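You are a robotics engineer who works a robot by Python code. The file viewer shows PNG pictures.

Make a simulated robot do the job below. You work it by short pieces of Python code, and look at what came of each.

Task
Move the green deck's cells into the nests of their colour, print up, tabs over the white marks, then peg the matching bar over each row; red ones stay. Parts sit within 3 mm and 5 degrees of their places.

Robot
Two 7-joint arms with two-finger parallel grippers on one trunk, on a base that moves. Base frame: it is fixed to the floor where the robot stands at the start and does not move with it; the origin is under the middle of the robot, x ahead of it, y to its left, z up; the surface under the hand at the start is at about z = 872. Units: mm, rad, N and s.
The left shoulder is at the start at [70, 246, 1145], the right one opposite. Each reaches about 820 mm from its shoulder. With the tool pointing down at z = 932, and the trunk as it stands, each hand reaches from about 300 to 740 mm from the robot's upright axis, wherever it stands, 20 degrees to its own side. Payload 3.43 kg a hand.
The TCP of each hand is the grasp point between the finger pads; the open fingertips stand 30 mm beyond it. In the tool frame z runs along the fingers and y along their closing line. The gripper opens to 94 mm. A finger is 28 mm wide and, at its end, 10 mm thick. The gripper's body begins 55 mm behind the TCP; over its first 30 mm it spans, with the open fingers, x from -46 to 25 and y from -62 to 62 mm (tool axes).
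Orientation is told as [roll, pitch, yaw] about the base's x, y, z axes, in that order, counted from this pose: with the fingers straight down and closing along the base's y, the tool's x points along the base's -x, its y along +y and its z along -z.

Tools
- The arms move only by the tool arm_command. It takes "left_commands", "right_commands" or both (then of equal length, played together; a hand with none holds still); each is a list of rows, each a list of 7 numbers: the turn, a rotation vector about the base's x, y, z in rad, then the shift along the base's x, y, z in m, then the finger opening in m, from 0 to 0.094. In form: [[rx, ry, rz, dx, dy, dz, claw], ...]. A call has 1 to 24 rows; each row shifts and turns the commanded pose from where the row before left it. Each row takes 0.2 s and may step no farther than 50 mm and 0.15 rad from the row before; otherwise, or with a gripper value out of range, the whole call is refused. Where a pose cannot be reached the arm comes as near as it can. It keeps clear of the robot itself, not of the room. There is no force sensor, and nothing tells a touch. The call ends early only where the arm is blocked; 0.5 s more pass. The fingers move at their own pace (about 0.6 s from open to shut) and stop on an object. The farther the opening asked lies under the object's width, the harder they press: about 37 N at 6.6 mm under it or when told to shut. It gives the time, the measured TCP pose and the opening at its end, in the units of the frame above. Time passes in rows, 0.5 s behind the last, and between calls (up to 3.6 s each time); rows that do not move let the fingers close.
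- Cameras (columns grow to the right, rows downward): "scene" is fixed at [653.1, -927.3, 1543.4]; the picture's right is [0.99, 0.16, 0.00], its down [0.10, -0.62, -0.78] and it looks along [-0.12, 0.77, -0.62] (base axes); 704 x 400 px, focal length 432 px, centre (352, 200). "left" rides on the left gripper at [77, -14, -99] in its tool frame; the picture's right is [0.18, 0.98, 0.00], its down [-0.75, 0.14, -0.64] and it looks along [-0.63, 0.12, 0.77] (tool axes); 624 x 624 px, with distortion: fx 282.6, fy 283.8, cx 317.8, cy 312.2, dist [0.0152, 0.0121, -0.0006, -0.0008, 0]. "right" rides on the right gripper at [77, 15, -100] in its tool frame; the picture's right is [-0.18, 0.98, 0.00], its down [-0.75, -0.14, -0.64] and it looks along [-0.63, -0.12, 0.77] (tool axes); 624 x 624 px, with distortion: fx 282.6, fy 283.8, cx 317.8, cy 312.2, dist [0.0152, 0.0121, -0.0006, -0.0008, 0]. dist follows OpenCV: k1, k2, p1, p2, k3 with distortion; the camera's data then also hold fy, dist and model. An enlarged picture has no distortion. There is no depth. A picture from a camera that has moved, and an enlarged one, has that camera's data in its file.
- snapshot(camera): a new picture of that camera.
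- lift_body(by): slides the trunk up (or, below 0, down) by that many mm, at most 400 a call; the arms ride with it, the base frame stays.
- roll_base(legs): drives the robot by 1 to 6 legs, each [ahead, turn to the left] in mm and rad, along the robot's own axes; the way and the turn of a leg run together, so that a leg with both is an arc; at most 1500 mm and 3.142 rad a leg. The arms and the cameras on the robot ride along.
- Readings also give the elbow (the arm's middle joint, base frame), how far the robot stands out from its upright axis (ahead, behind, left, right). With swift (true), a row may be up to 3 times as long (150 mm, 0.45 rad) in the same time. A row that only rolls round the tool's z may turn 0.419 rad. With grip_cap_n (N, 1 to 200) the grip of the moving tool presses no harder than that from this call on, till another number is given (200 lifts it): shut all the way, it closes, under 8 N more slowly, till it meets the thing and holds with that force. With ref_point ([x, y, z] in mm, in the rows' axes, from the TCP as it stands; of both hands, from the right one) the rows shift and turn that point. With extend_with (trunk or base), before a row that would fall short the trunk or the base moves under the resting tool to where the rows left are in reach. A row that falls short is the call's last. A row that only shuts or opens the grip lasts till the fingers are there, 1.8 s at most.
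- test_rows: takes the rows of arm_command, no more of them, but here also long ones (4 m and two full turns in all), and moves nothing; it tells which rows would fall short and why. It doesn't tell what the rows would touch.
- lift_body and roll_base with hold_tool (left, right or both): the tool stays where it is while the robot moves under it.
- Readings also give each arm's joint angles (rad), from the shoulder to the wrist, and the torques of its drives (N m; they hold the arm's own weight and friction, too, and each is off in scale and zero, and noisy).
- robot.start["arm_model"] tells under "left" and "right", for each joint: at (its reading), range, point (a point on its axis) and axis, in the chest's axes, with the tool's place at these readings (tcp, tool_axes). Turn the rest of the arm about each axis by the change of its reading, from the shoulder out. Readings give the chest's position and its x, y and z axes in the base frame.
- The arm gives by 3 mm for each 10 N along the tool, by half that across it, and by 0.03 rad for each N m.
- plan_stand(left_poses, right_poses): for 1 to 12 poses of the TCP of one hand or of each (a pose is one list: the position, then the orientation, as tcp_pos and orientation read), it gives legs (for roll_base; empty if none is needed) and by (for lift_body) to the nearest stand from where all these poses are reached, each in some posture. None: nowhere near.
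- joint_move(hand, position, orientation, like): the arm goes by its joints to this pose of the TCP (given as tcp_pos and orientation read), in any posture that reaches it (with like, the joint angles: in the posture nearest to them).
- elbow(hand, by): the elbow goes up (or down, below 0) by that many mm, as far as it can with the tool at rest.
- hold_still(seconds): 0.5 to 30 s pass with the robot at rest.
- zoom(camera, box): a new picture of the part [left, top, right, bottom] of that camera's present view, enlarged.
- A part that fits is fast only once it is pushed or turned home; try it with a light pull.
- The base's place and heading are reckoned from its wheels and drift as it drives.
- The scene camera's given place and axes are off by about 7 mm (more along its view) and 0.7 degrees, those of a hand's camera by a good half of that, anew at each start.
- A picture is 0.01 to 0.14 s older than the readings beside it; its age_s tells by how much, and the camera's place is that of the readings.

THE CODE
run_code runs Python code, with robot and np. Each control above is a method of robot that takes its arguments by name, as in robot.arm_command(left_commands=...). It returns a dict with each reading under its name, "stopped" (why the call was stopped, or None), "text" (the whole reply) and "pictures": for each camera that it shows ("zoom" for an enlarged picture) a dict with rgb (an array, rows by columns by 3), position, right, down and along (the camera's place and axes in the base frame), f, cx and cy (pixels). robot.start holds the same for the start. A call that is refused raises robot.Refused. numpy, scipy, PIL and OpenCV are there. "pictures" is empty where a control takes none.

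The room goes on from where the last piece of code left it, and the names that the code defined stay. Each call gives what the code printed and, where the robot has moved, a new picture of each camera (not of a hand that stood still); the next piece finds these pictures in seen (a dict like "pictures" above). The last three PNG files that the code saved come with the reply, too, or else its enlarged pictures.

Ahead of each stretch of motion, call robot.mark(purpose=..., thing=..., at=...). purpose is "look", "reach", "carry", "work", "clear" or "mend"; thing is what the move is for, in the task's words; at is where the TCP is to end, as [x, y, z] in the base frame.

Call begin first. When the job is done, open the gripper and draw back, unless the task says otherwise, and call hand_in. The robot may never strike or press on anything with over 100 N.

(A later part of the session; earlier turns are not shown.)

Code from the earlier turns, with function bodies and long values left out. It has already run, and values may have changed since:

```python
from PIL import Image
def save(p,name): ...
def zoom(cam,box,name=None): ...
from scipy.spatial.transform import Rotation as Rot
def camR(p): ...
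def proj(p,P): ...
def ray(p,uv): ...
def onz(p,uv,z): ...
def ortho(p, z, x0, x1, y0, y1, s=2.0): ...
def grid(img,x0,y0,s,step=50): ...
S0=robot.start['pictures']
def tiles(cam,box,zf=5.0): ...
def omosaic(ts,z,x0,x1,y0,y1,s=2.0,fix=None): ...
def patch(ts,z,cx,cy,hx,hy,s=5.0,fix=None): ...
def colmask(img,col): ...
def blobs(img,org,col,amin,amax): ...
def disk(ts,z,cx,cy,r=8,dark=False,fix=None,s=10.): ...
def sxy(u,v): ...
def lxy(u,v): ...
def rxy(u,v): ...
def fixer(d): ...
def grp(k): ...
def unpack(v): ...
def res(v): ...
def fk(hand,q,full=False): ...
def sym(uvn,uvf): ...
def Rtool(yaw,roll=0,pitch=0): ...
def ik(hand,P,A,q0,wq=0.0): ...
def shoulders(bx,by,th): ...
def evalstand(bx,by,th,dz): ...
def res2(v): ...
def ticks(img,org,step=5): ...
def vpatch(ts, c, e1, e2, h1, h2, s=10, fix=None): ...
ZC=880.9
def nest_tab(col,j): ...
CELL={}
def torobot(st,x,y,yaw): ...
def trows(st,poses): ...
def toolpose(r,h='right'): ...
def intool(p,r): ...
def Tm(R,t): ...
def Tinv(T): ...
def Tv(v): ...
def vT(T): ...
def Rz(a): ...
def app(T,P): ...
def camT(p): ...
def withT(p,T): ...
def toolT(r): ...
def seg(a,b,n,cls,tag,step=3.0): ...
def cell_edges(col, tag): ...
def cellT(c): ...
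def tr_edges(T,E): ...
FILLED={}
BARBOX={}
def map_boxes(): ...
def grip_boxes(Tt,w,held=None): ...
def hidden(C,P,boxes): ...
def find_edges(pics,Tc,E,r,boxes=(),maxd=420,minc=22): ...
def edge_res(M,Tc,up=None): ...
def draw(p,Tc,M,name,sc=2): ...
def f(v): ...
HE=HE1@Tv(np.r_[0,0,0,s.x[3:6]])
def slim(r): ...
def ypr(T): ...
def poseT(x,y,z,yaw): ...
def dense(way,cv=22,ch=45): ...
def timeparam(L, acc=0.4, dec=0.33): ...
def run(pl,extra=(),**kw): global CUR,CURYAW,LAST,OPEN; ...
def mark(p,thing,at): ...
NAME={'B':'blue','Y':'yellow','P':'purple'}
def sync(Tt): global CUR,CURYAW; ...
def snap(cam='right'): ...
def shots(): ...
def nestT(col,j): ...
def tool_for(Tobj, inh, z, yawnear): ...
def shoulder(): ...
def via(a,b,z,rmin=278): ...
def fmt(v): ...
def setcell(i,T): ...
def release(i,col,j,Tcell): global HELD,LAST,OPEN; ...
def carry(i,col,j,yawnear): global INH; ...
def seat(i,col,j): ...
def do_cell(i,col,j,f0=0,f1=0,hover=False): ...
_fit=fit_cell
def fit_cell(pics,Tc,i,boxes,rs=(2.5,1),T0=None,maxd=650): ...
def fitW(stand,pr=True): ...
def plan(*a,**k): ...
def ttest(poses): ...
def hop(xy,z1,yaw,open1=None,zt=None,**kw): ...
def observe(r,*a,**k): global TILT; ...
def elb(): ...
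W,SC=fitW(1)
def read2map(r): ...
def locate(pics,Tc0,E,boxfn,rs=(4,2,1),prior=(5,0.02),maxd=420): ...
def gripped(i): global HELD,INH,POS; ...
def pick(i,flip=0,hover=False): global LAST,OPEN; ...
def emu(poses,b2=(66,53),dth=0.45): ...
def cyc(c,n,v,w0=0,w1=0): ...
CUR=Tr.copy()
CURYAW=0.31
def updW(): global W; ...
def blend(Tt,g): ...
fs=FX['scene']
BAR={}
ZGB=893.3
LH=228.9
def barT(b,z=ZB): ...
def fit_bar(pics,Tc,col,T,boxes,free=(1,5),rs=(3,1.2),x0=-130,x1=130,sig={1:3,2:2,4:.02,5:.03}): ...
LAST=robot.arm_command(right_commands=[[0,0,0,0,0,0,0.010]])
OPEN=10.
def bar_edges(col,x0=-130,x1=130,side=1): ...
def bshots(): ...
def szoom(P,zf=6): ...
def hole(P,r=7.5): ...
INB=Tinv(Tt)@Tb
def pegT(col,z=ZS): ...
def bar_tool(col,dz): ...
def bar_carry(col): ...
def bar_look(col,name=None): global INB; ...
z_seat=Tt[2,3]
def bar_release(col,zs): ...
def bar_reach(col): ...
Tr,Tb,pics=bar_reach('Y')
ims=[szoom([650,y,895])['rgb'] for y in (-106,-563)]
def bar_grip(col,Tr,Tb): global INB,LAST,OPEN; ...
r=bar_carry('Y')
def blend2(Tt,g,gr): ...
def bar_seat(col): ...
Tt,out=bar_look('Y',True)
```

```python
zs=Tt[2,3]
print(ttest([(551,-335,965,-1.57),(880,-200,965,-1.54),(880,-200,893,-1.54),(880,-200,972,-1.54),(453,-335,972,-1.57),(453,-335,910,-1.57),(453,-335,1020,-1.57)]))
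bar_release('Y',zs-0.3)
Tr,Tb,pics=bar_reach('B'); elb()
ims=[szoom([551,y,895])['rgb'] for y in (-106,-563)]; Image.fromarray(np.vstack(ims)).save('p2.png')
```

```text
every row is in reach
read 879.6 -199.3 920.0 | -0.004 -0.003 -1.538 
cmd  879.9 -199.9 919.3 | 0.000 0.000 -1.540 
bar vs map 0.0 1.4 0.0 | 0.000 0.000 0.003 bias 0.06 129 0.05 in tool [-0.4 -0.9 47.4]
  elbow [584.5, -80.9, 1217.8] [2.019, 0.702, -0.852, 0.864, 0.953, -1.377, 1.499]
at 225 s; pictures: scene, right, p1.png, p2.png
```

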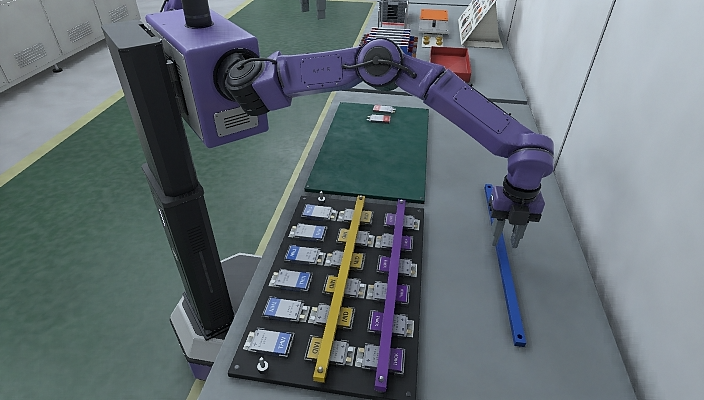

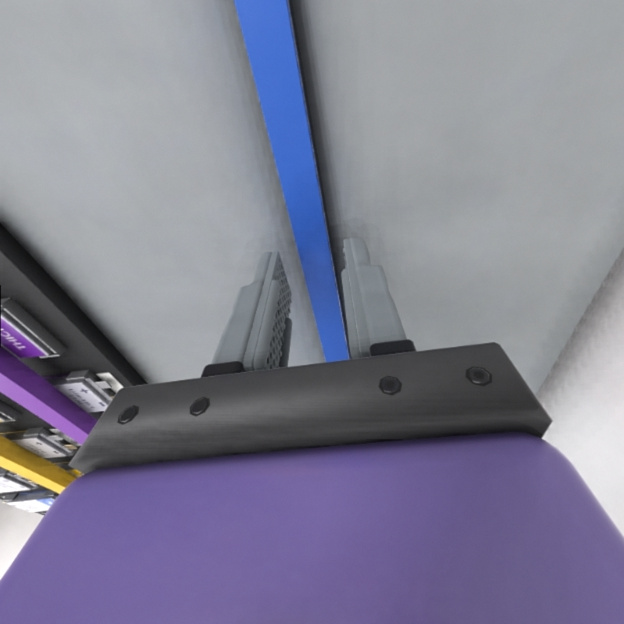

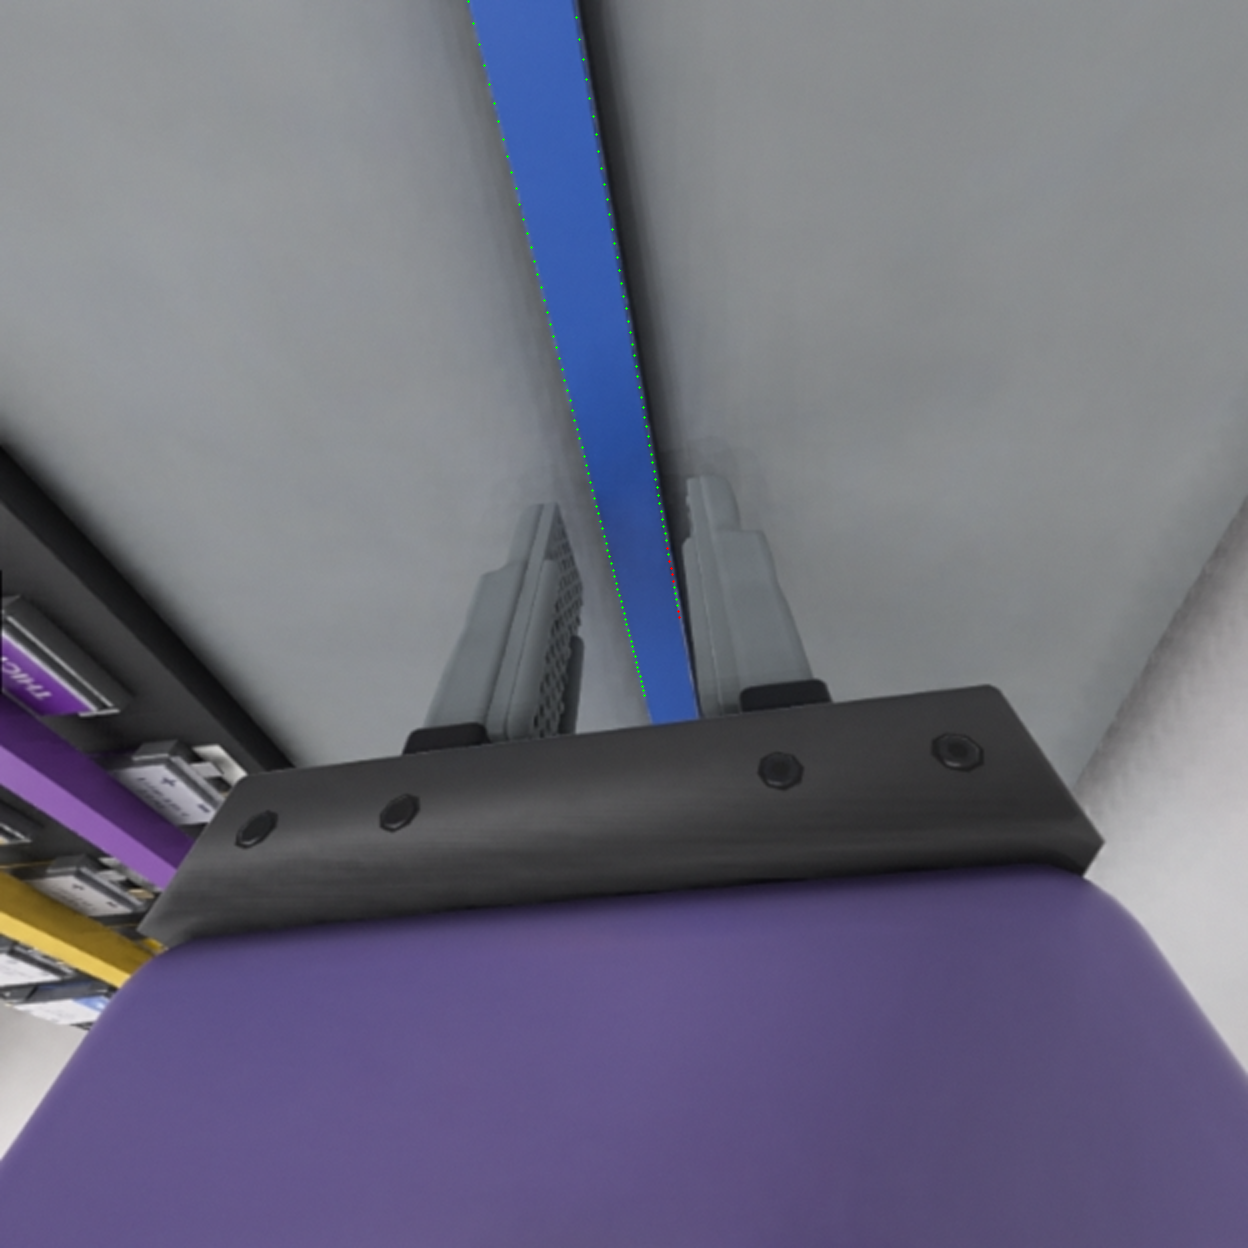

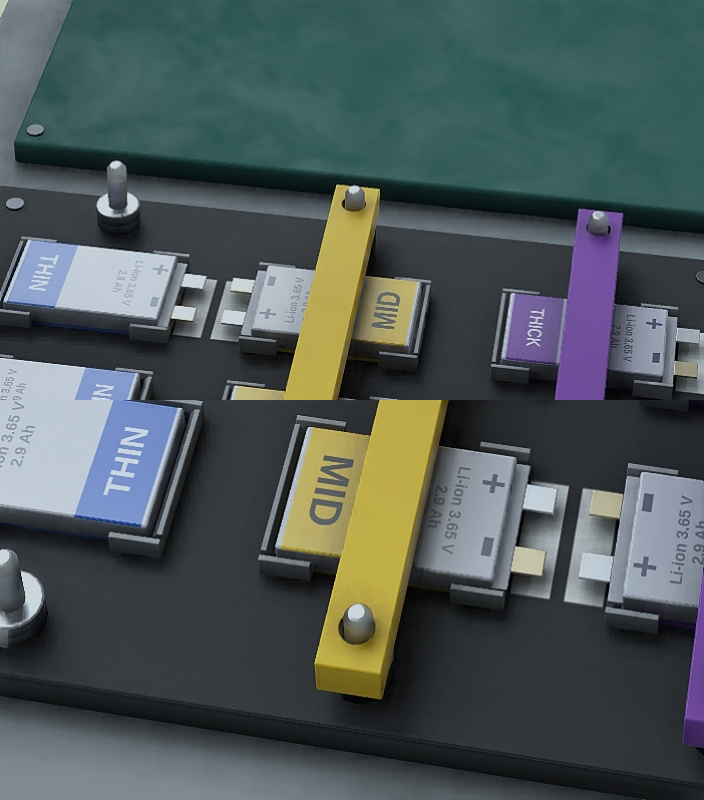

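```python
bar_grip('B',Tr,Tb)
p,yaw,R=bar_tool('B',28)
mark('carry','blue bar',p-[0,0,28])
r=run(hop(p[:2],p[2],yaw,zt=978,R1=R,vmax=40,acc=0.3,dec=0.2)); print(r['right_gripper_width'],r['right_orientation']); elb()
Tt,out=bar_look('B',True)
```

```text
None 17.5 [ 878.4 -200.7  892.5] [-0.003, -0.002, -1.534]
bias -0.05 70 0.05
[[ 1.     -0.0005 -0.002   0.0539]
 [-0.0005 -1.     -0.003  -0.1382]
 [-0.002   0.003  -1.     20.0567]
 [ 0.      0.      0.      1.    ]]
near hole moved [ 0.05 -0.09]
17.5 [0.0, -0.001, -1.563]
  elbow [484.1, -104.5, 1372.1] [2.683, 0.438, -1.787, 2.33, 1.127, -0.824, -0.023]
tool 451.2 -335.2 941.9 | 0.001 0.001 -1.571 n 181 med 0.1 
cmd  453.2 -334.8 942.0 | 0.000 -0.002 -1.571 
in-hand change 0.0 0.0 -0.0 | -0.000 0.000 -0.000 bias -0.04 66
 end -1 by hand cam [-1.82 -0.31 27.71] by scene [-2.13  0.14] dia 9.58
 end 1 by hand cam [-2.16 -0.31 28.93] by scene [-2.37 -0.  ] dia 9.6
at 231 s; pictures: scene, right, p1.png, p2.png
```

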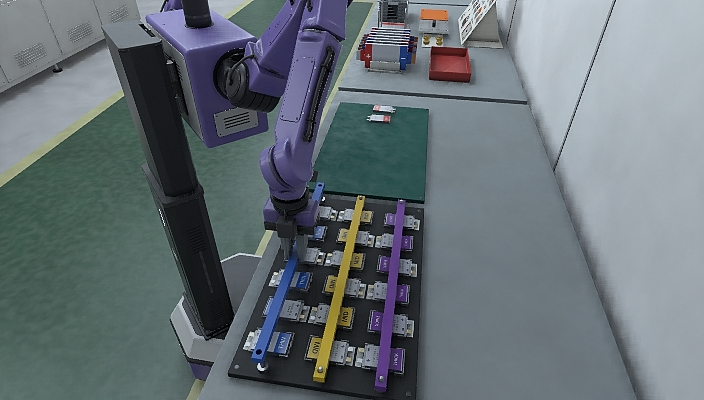

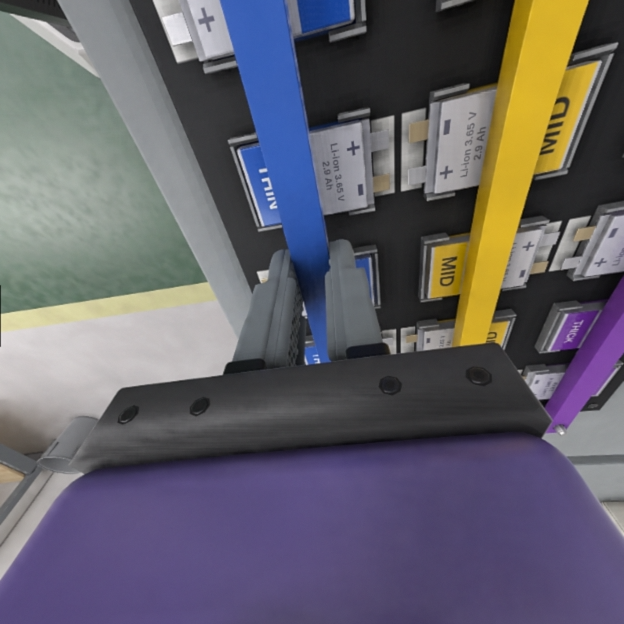

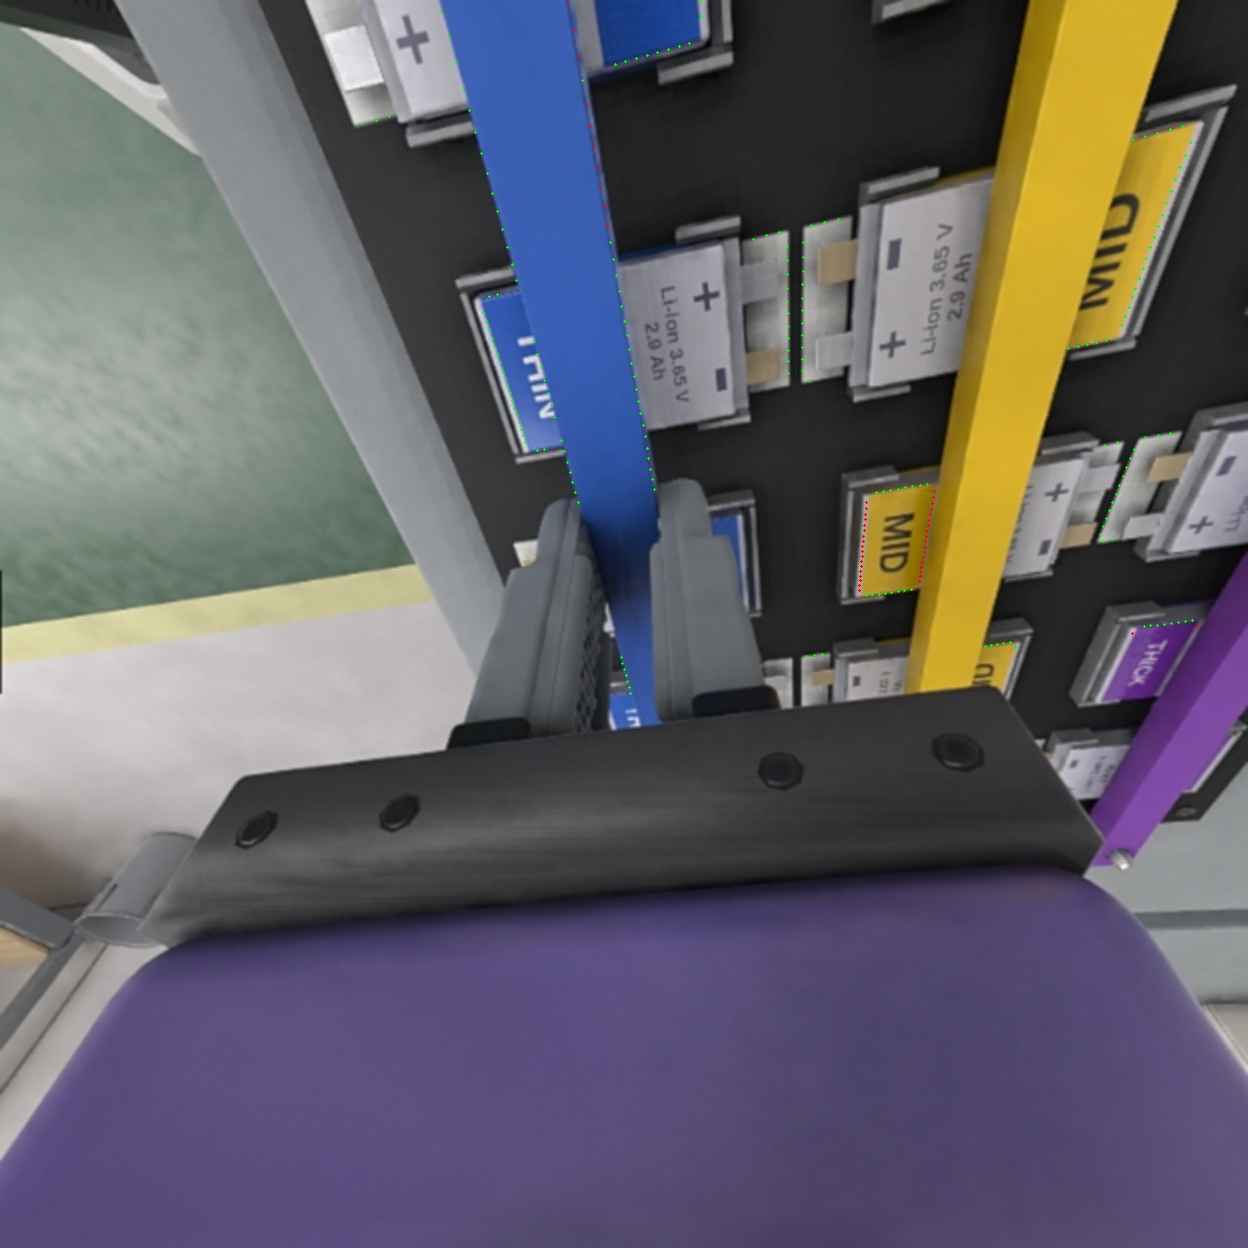

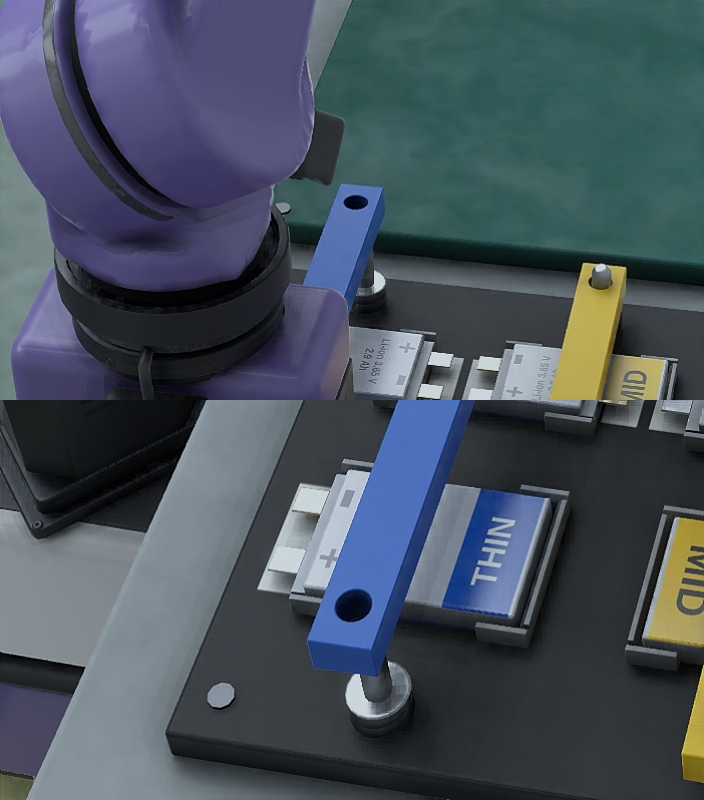

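```python
INB[0,3]+=0.3; ZS=894.1
blend2(Tt,0.85,0.5)
bar_seat('B')
Tt,out=bar_look('B',True)
```

```text
[0.002, -0.003, -1.563] [1.21, -7.06, -4.67, -1.06, -0.02, -0.12, -0.11]
tool 453.0 -335.1 914.9 | 0.004 -0.002 -1.571 n 140 med 0.11 
cmd  453.2 -335.1 912.2 | 0.000 -0.002 -1.571 
in-hand change -0.0 -0.0 0.0 | -0.000 -0.000 0.000 bias -0.05 64
 end -1 by hand cam [-0.15  0.04  1.34] by scene [ 0.82 -0.95] dia 10.88
 end 1 by hand cam [-0.16  0.04  1.26] by scene [-0.38  0.5 ] dia 10.58
at 233 s; pictures: scene, right, p1.png, p2.png
```

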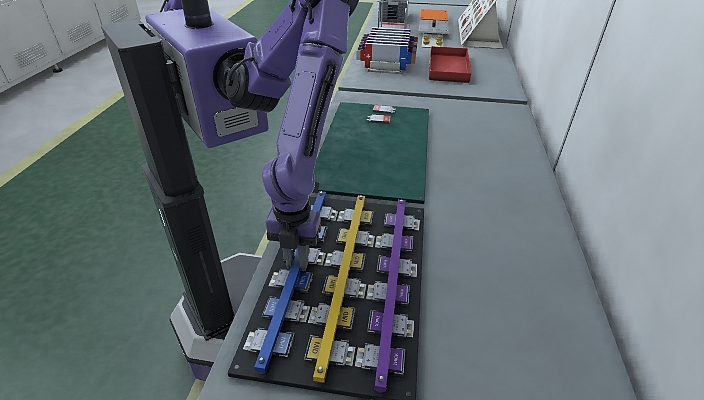

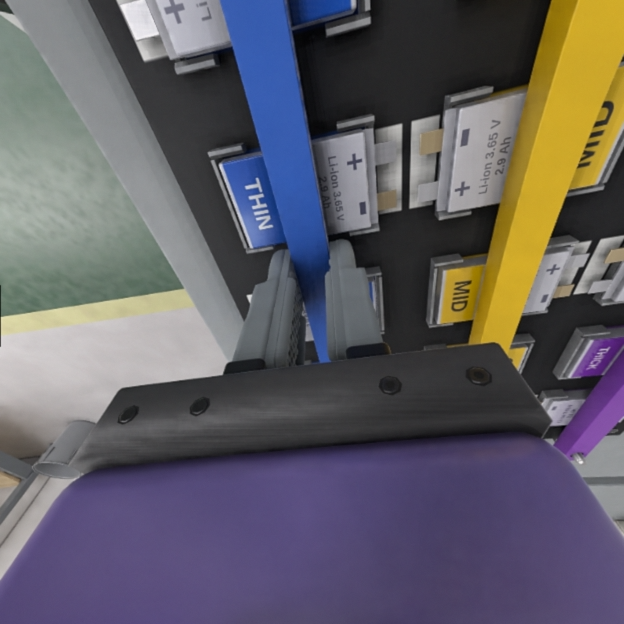

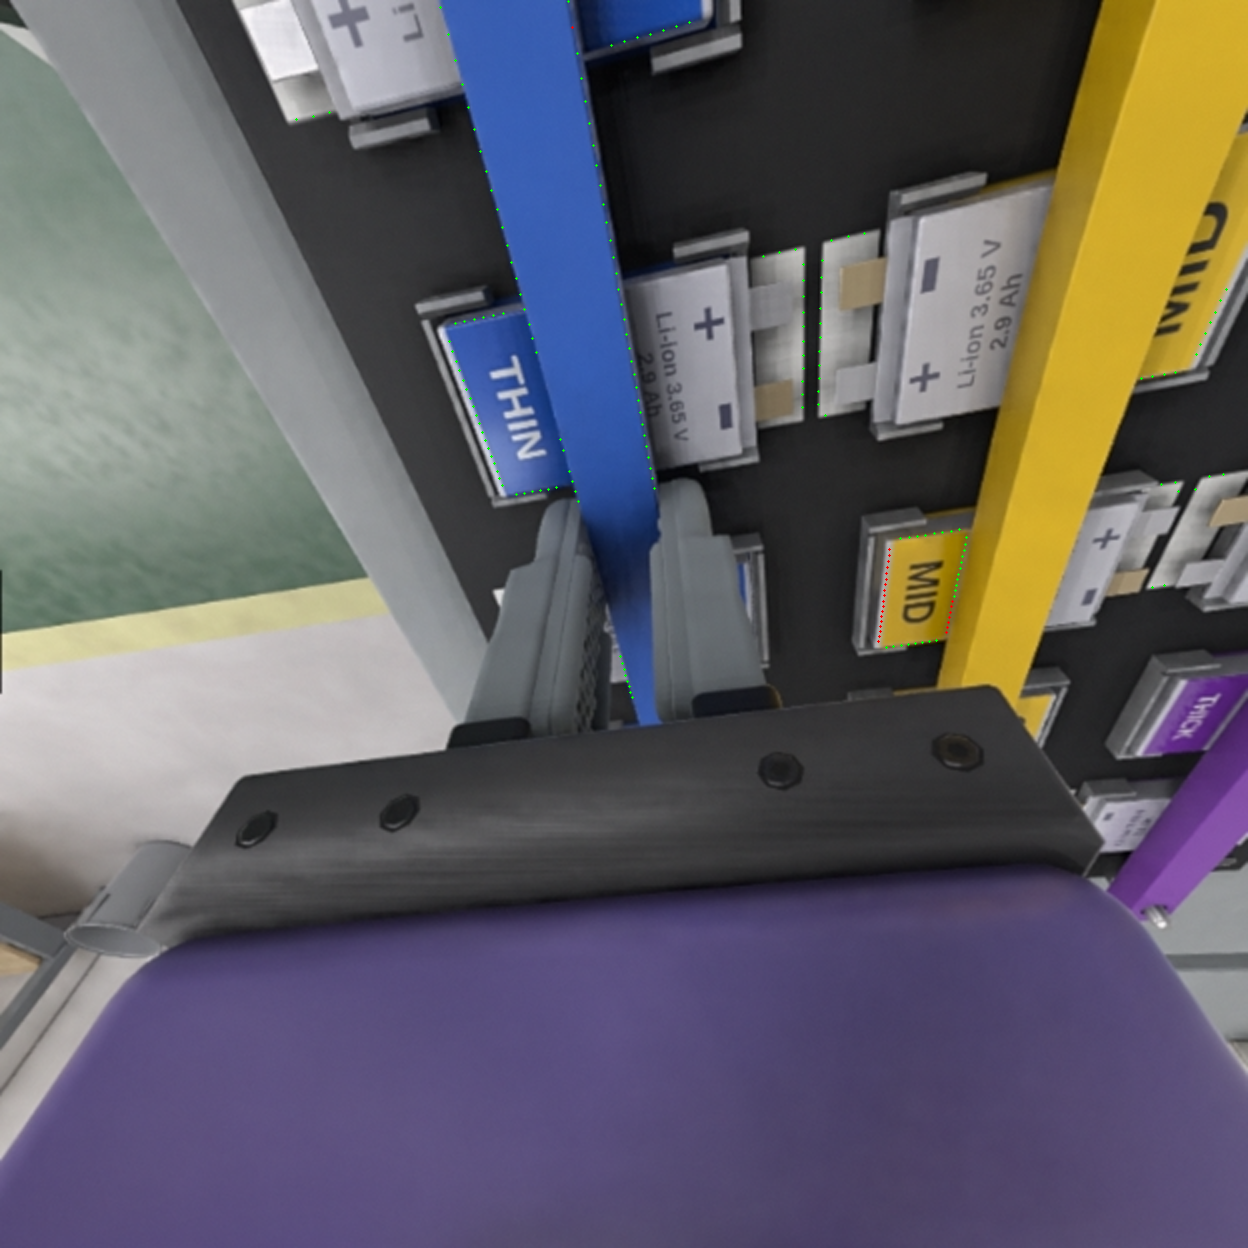

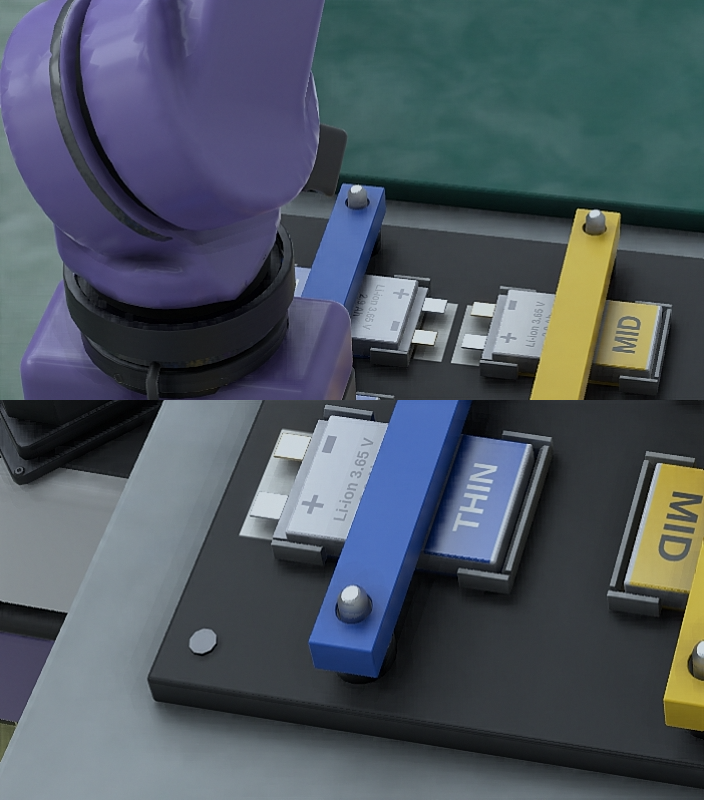

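```python
zs=Tt[2,3]
bar_release('B',zs-0.3)
mark('clear','blue bar',[*CUR[:2,3],1060])
r=run(plan([[*CUR[:2,3],980],[*CUR[:2,3],1060]],CURYAW,94,owin=(0.55,1)))
print(r['text'])
ts=tiles('scene',[228,92,440,400],5)
Image.fromarray(grid(omosaic(ts,ZC,390,715,-590,-80,2.8,fs),390,-590,2.8)).save('p1.png')
Image.fromarray(grid(omosaic(ts,ZC,390,715,-80,470,1.6,fs),390,-80,1.6)).save('p2.png')
a=zoom('scene',[240,330,410,400]); b2=zoom('scene',[300,170,420,238])
Image.fromarray(np.vstack([b2['rgb'],a['rgb']])).save('p3.png')
Ts=camT(fs(S0['scene'])); mbx=list(BARBOX.values())
for (col,j),i in sorted(FILLED.items()):
    o=_fit(ts,Ts,i,mbx,(2.5,1),nestT(col,j),1500)
    print(col,j,'hidden' if o is None else (fmt(vT(Tinv(nestT(col,j))@o[0])),o[1]))
for i in (19,20):
    o=_fit(ts,Ts,i,[],(2.5,1),None,1700); print('red',i,'hidden' if o is None else fmt(vT(Tinv(cellT(CELL[i]))@o[0])))
```

```text
clock: 235.4
left_tcp_pos: [284.5, 564.8, 1159.5]
left_orientation: [0.001, -0.001, 0.775]
left_gripper_width: 94.0
left_joint angles: [2.702, 0.527, 0.602, 1.611, -0.136, -1.738, 1.073]
left_joint torques: [12.9, -1.43, 6.13, -6.32, -0.02, 0.02, 0.08]
left_elbow: [-36.2, 468.9, 1368.5]
right_tcp_pos: [455.7, -333.5, 1057.9]
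right_orientation: [-0.002, -0.004, -1.565]
right_gripper_width: 93.5
right_joint angles: [2.59, 0.171, -1.967, 2.269, 1.005, -1.244, 0.279]
right_joint torques: [1.52, -5.85, -6.42, -4.99, -0.01, -0.07, -0.07]
right_elbow: [454.7, -30.5, 1390.7]
right joints allow a turn about the tool's z of: [2.793, -3.491]
trunk travel left (down, up): [-725.0, 115.0]
robot x, y, heading: [85.1, 60.3, 0.773]
stands out: [558.0, 272.0, 456.0, 596.0]
chest position: [83.8, 56.8, 1144.6]
chest axes: [[0.7149, 0.6993, -0.0001], [-0.6993, 0.7149, 0.0], [0.0001, 0.0001, 1.0]]
B 0 ('-0.3 -0.0 0.0 | 0.000 0.000 -0.005', 32)
B 1 ('0.8 -0.2 0.0 | 0.000 0.000 -0.004', 34)
B 2 ('-0.3 -0.6 0.0 | 0.000 0.000 0.006', 32)
B 3 ('0.7 0.1 0.0 | 0.000 0.000 -0.006', 34)
B 4 ('-0.4 -0.8 0.0 | 0.000 0.000 0.003', 32)
B 5 ('0.8 0.8 0.0 | 0.000 0.000 0.000', 34)
P 0 ('-0.1 -0.5 0.0 | 0.000 0.000 0.001', 34)
P 1 ('0.1 0.4 0.0 | 0.000 0.000 -0.001', 31)
P 2 ('0.7 -0.7 0.0 | 0.000 0.000 -0.002', 34)
P 3 ('-0.2 0.5 0.0 | 0.000 0.000 0.001', 33)
P 4 ('0.5 -0.5 0.0 | 0.000 0.000 -0.002', 34)
P 5 ('-0.5 -0.4 0.0 | 0.000 0.000 -0.001', 33)
Y 0 ('-0.3 -0.3 0.0 | 0.000 0.000 -0.001', 52)
Y 1 ('-0.1 -0.6 0.0 | 0.000 0.000 -0.002', 34)
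Y 2 ('0.7 0.3 0.0 | 0.000 0.000 0.001', 34)
Y 3 ('0.6 -0.4 0.0 | 0.000 0.000 -0.001', 32)
Y 4 ('-0.1 0.5 0.0 | 0.000 0.000 0.002', 52)
Y 5 ('0.7 -0.9 0.0 | 0.000 0.000 -0.003', 32)
red 19 0.2 0.1 0.0 | 0.000 0.000 -0.002
red 20 -0.0 -0.7 0.0 | 0.000 0.000 -0.004
at 235 s; pictures: scene, right, p1.png, p2.png, p3.png
```

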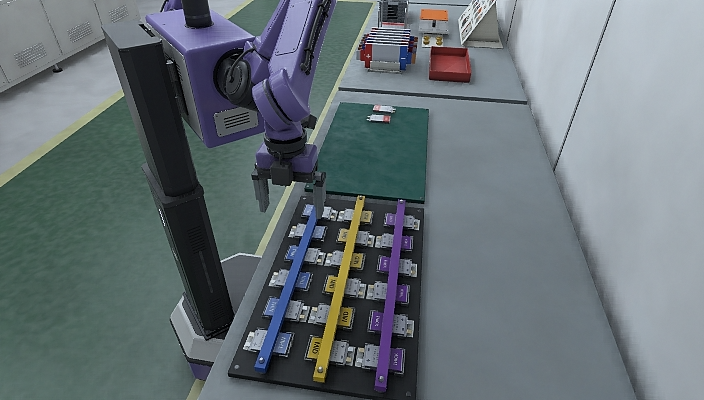

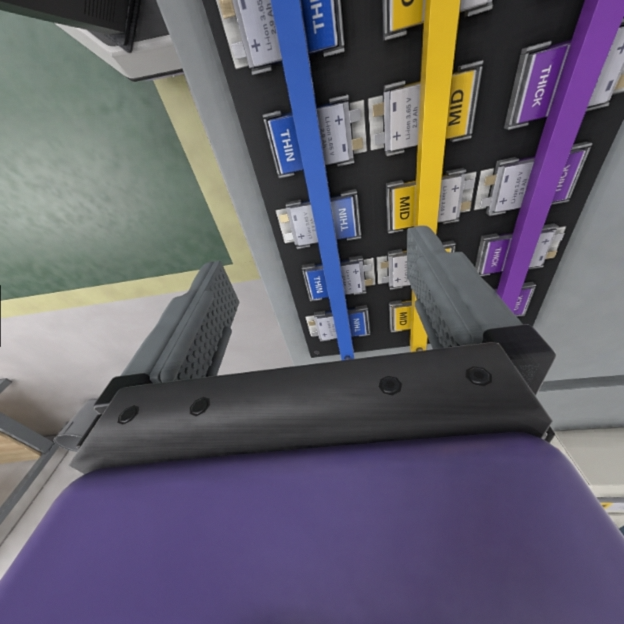

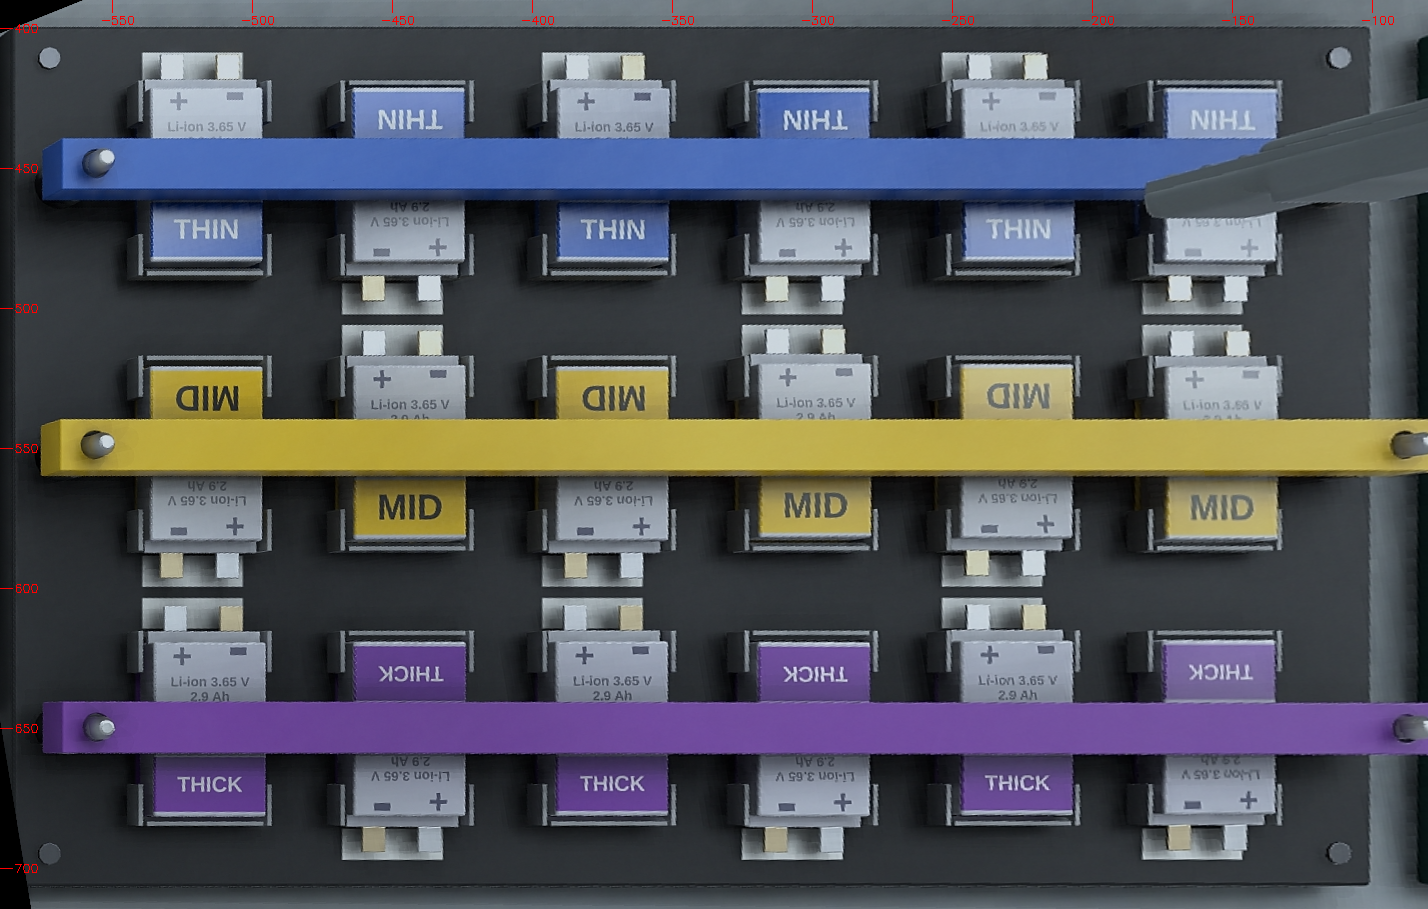

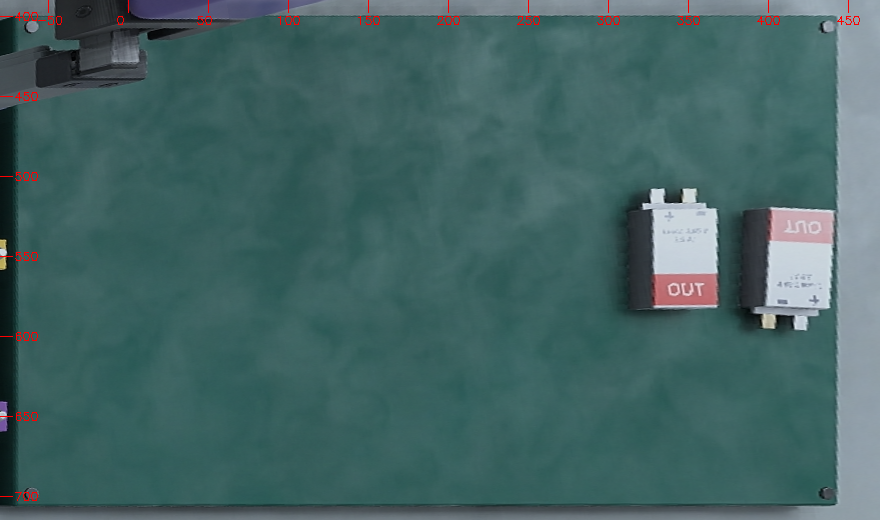

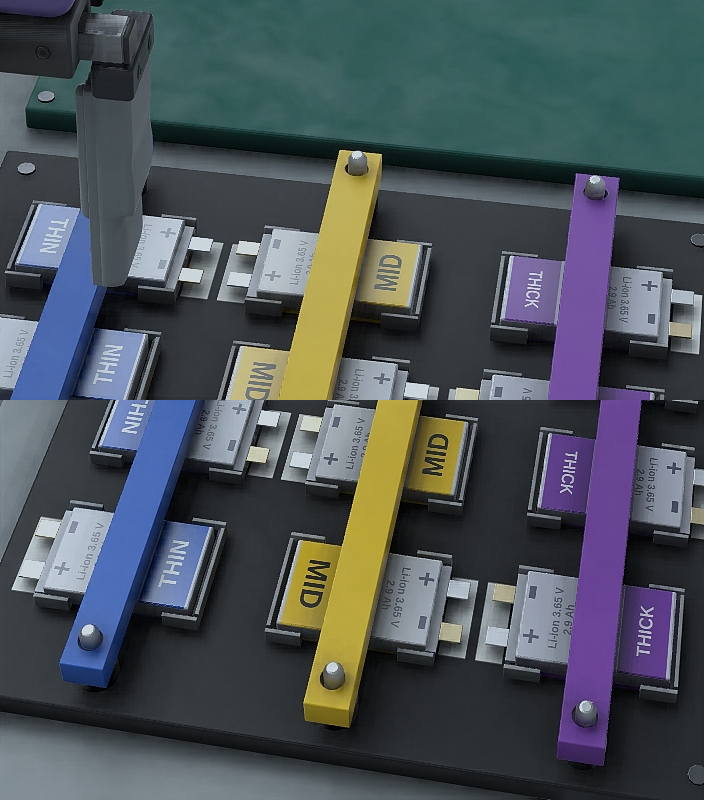

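Request:
hand_in()

```text
Handed in.
```

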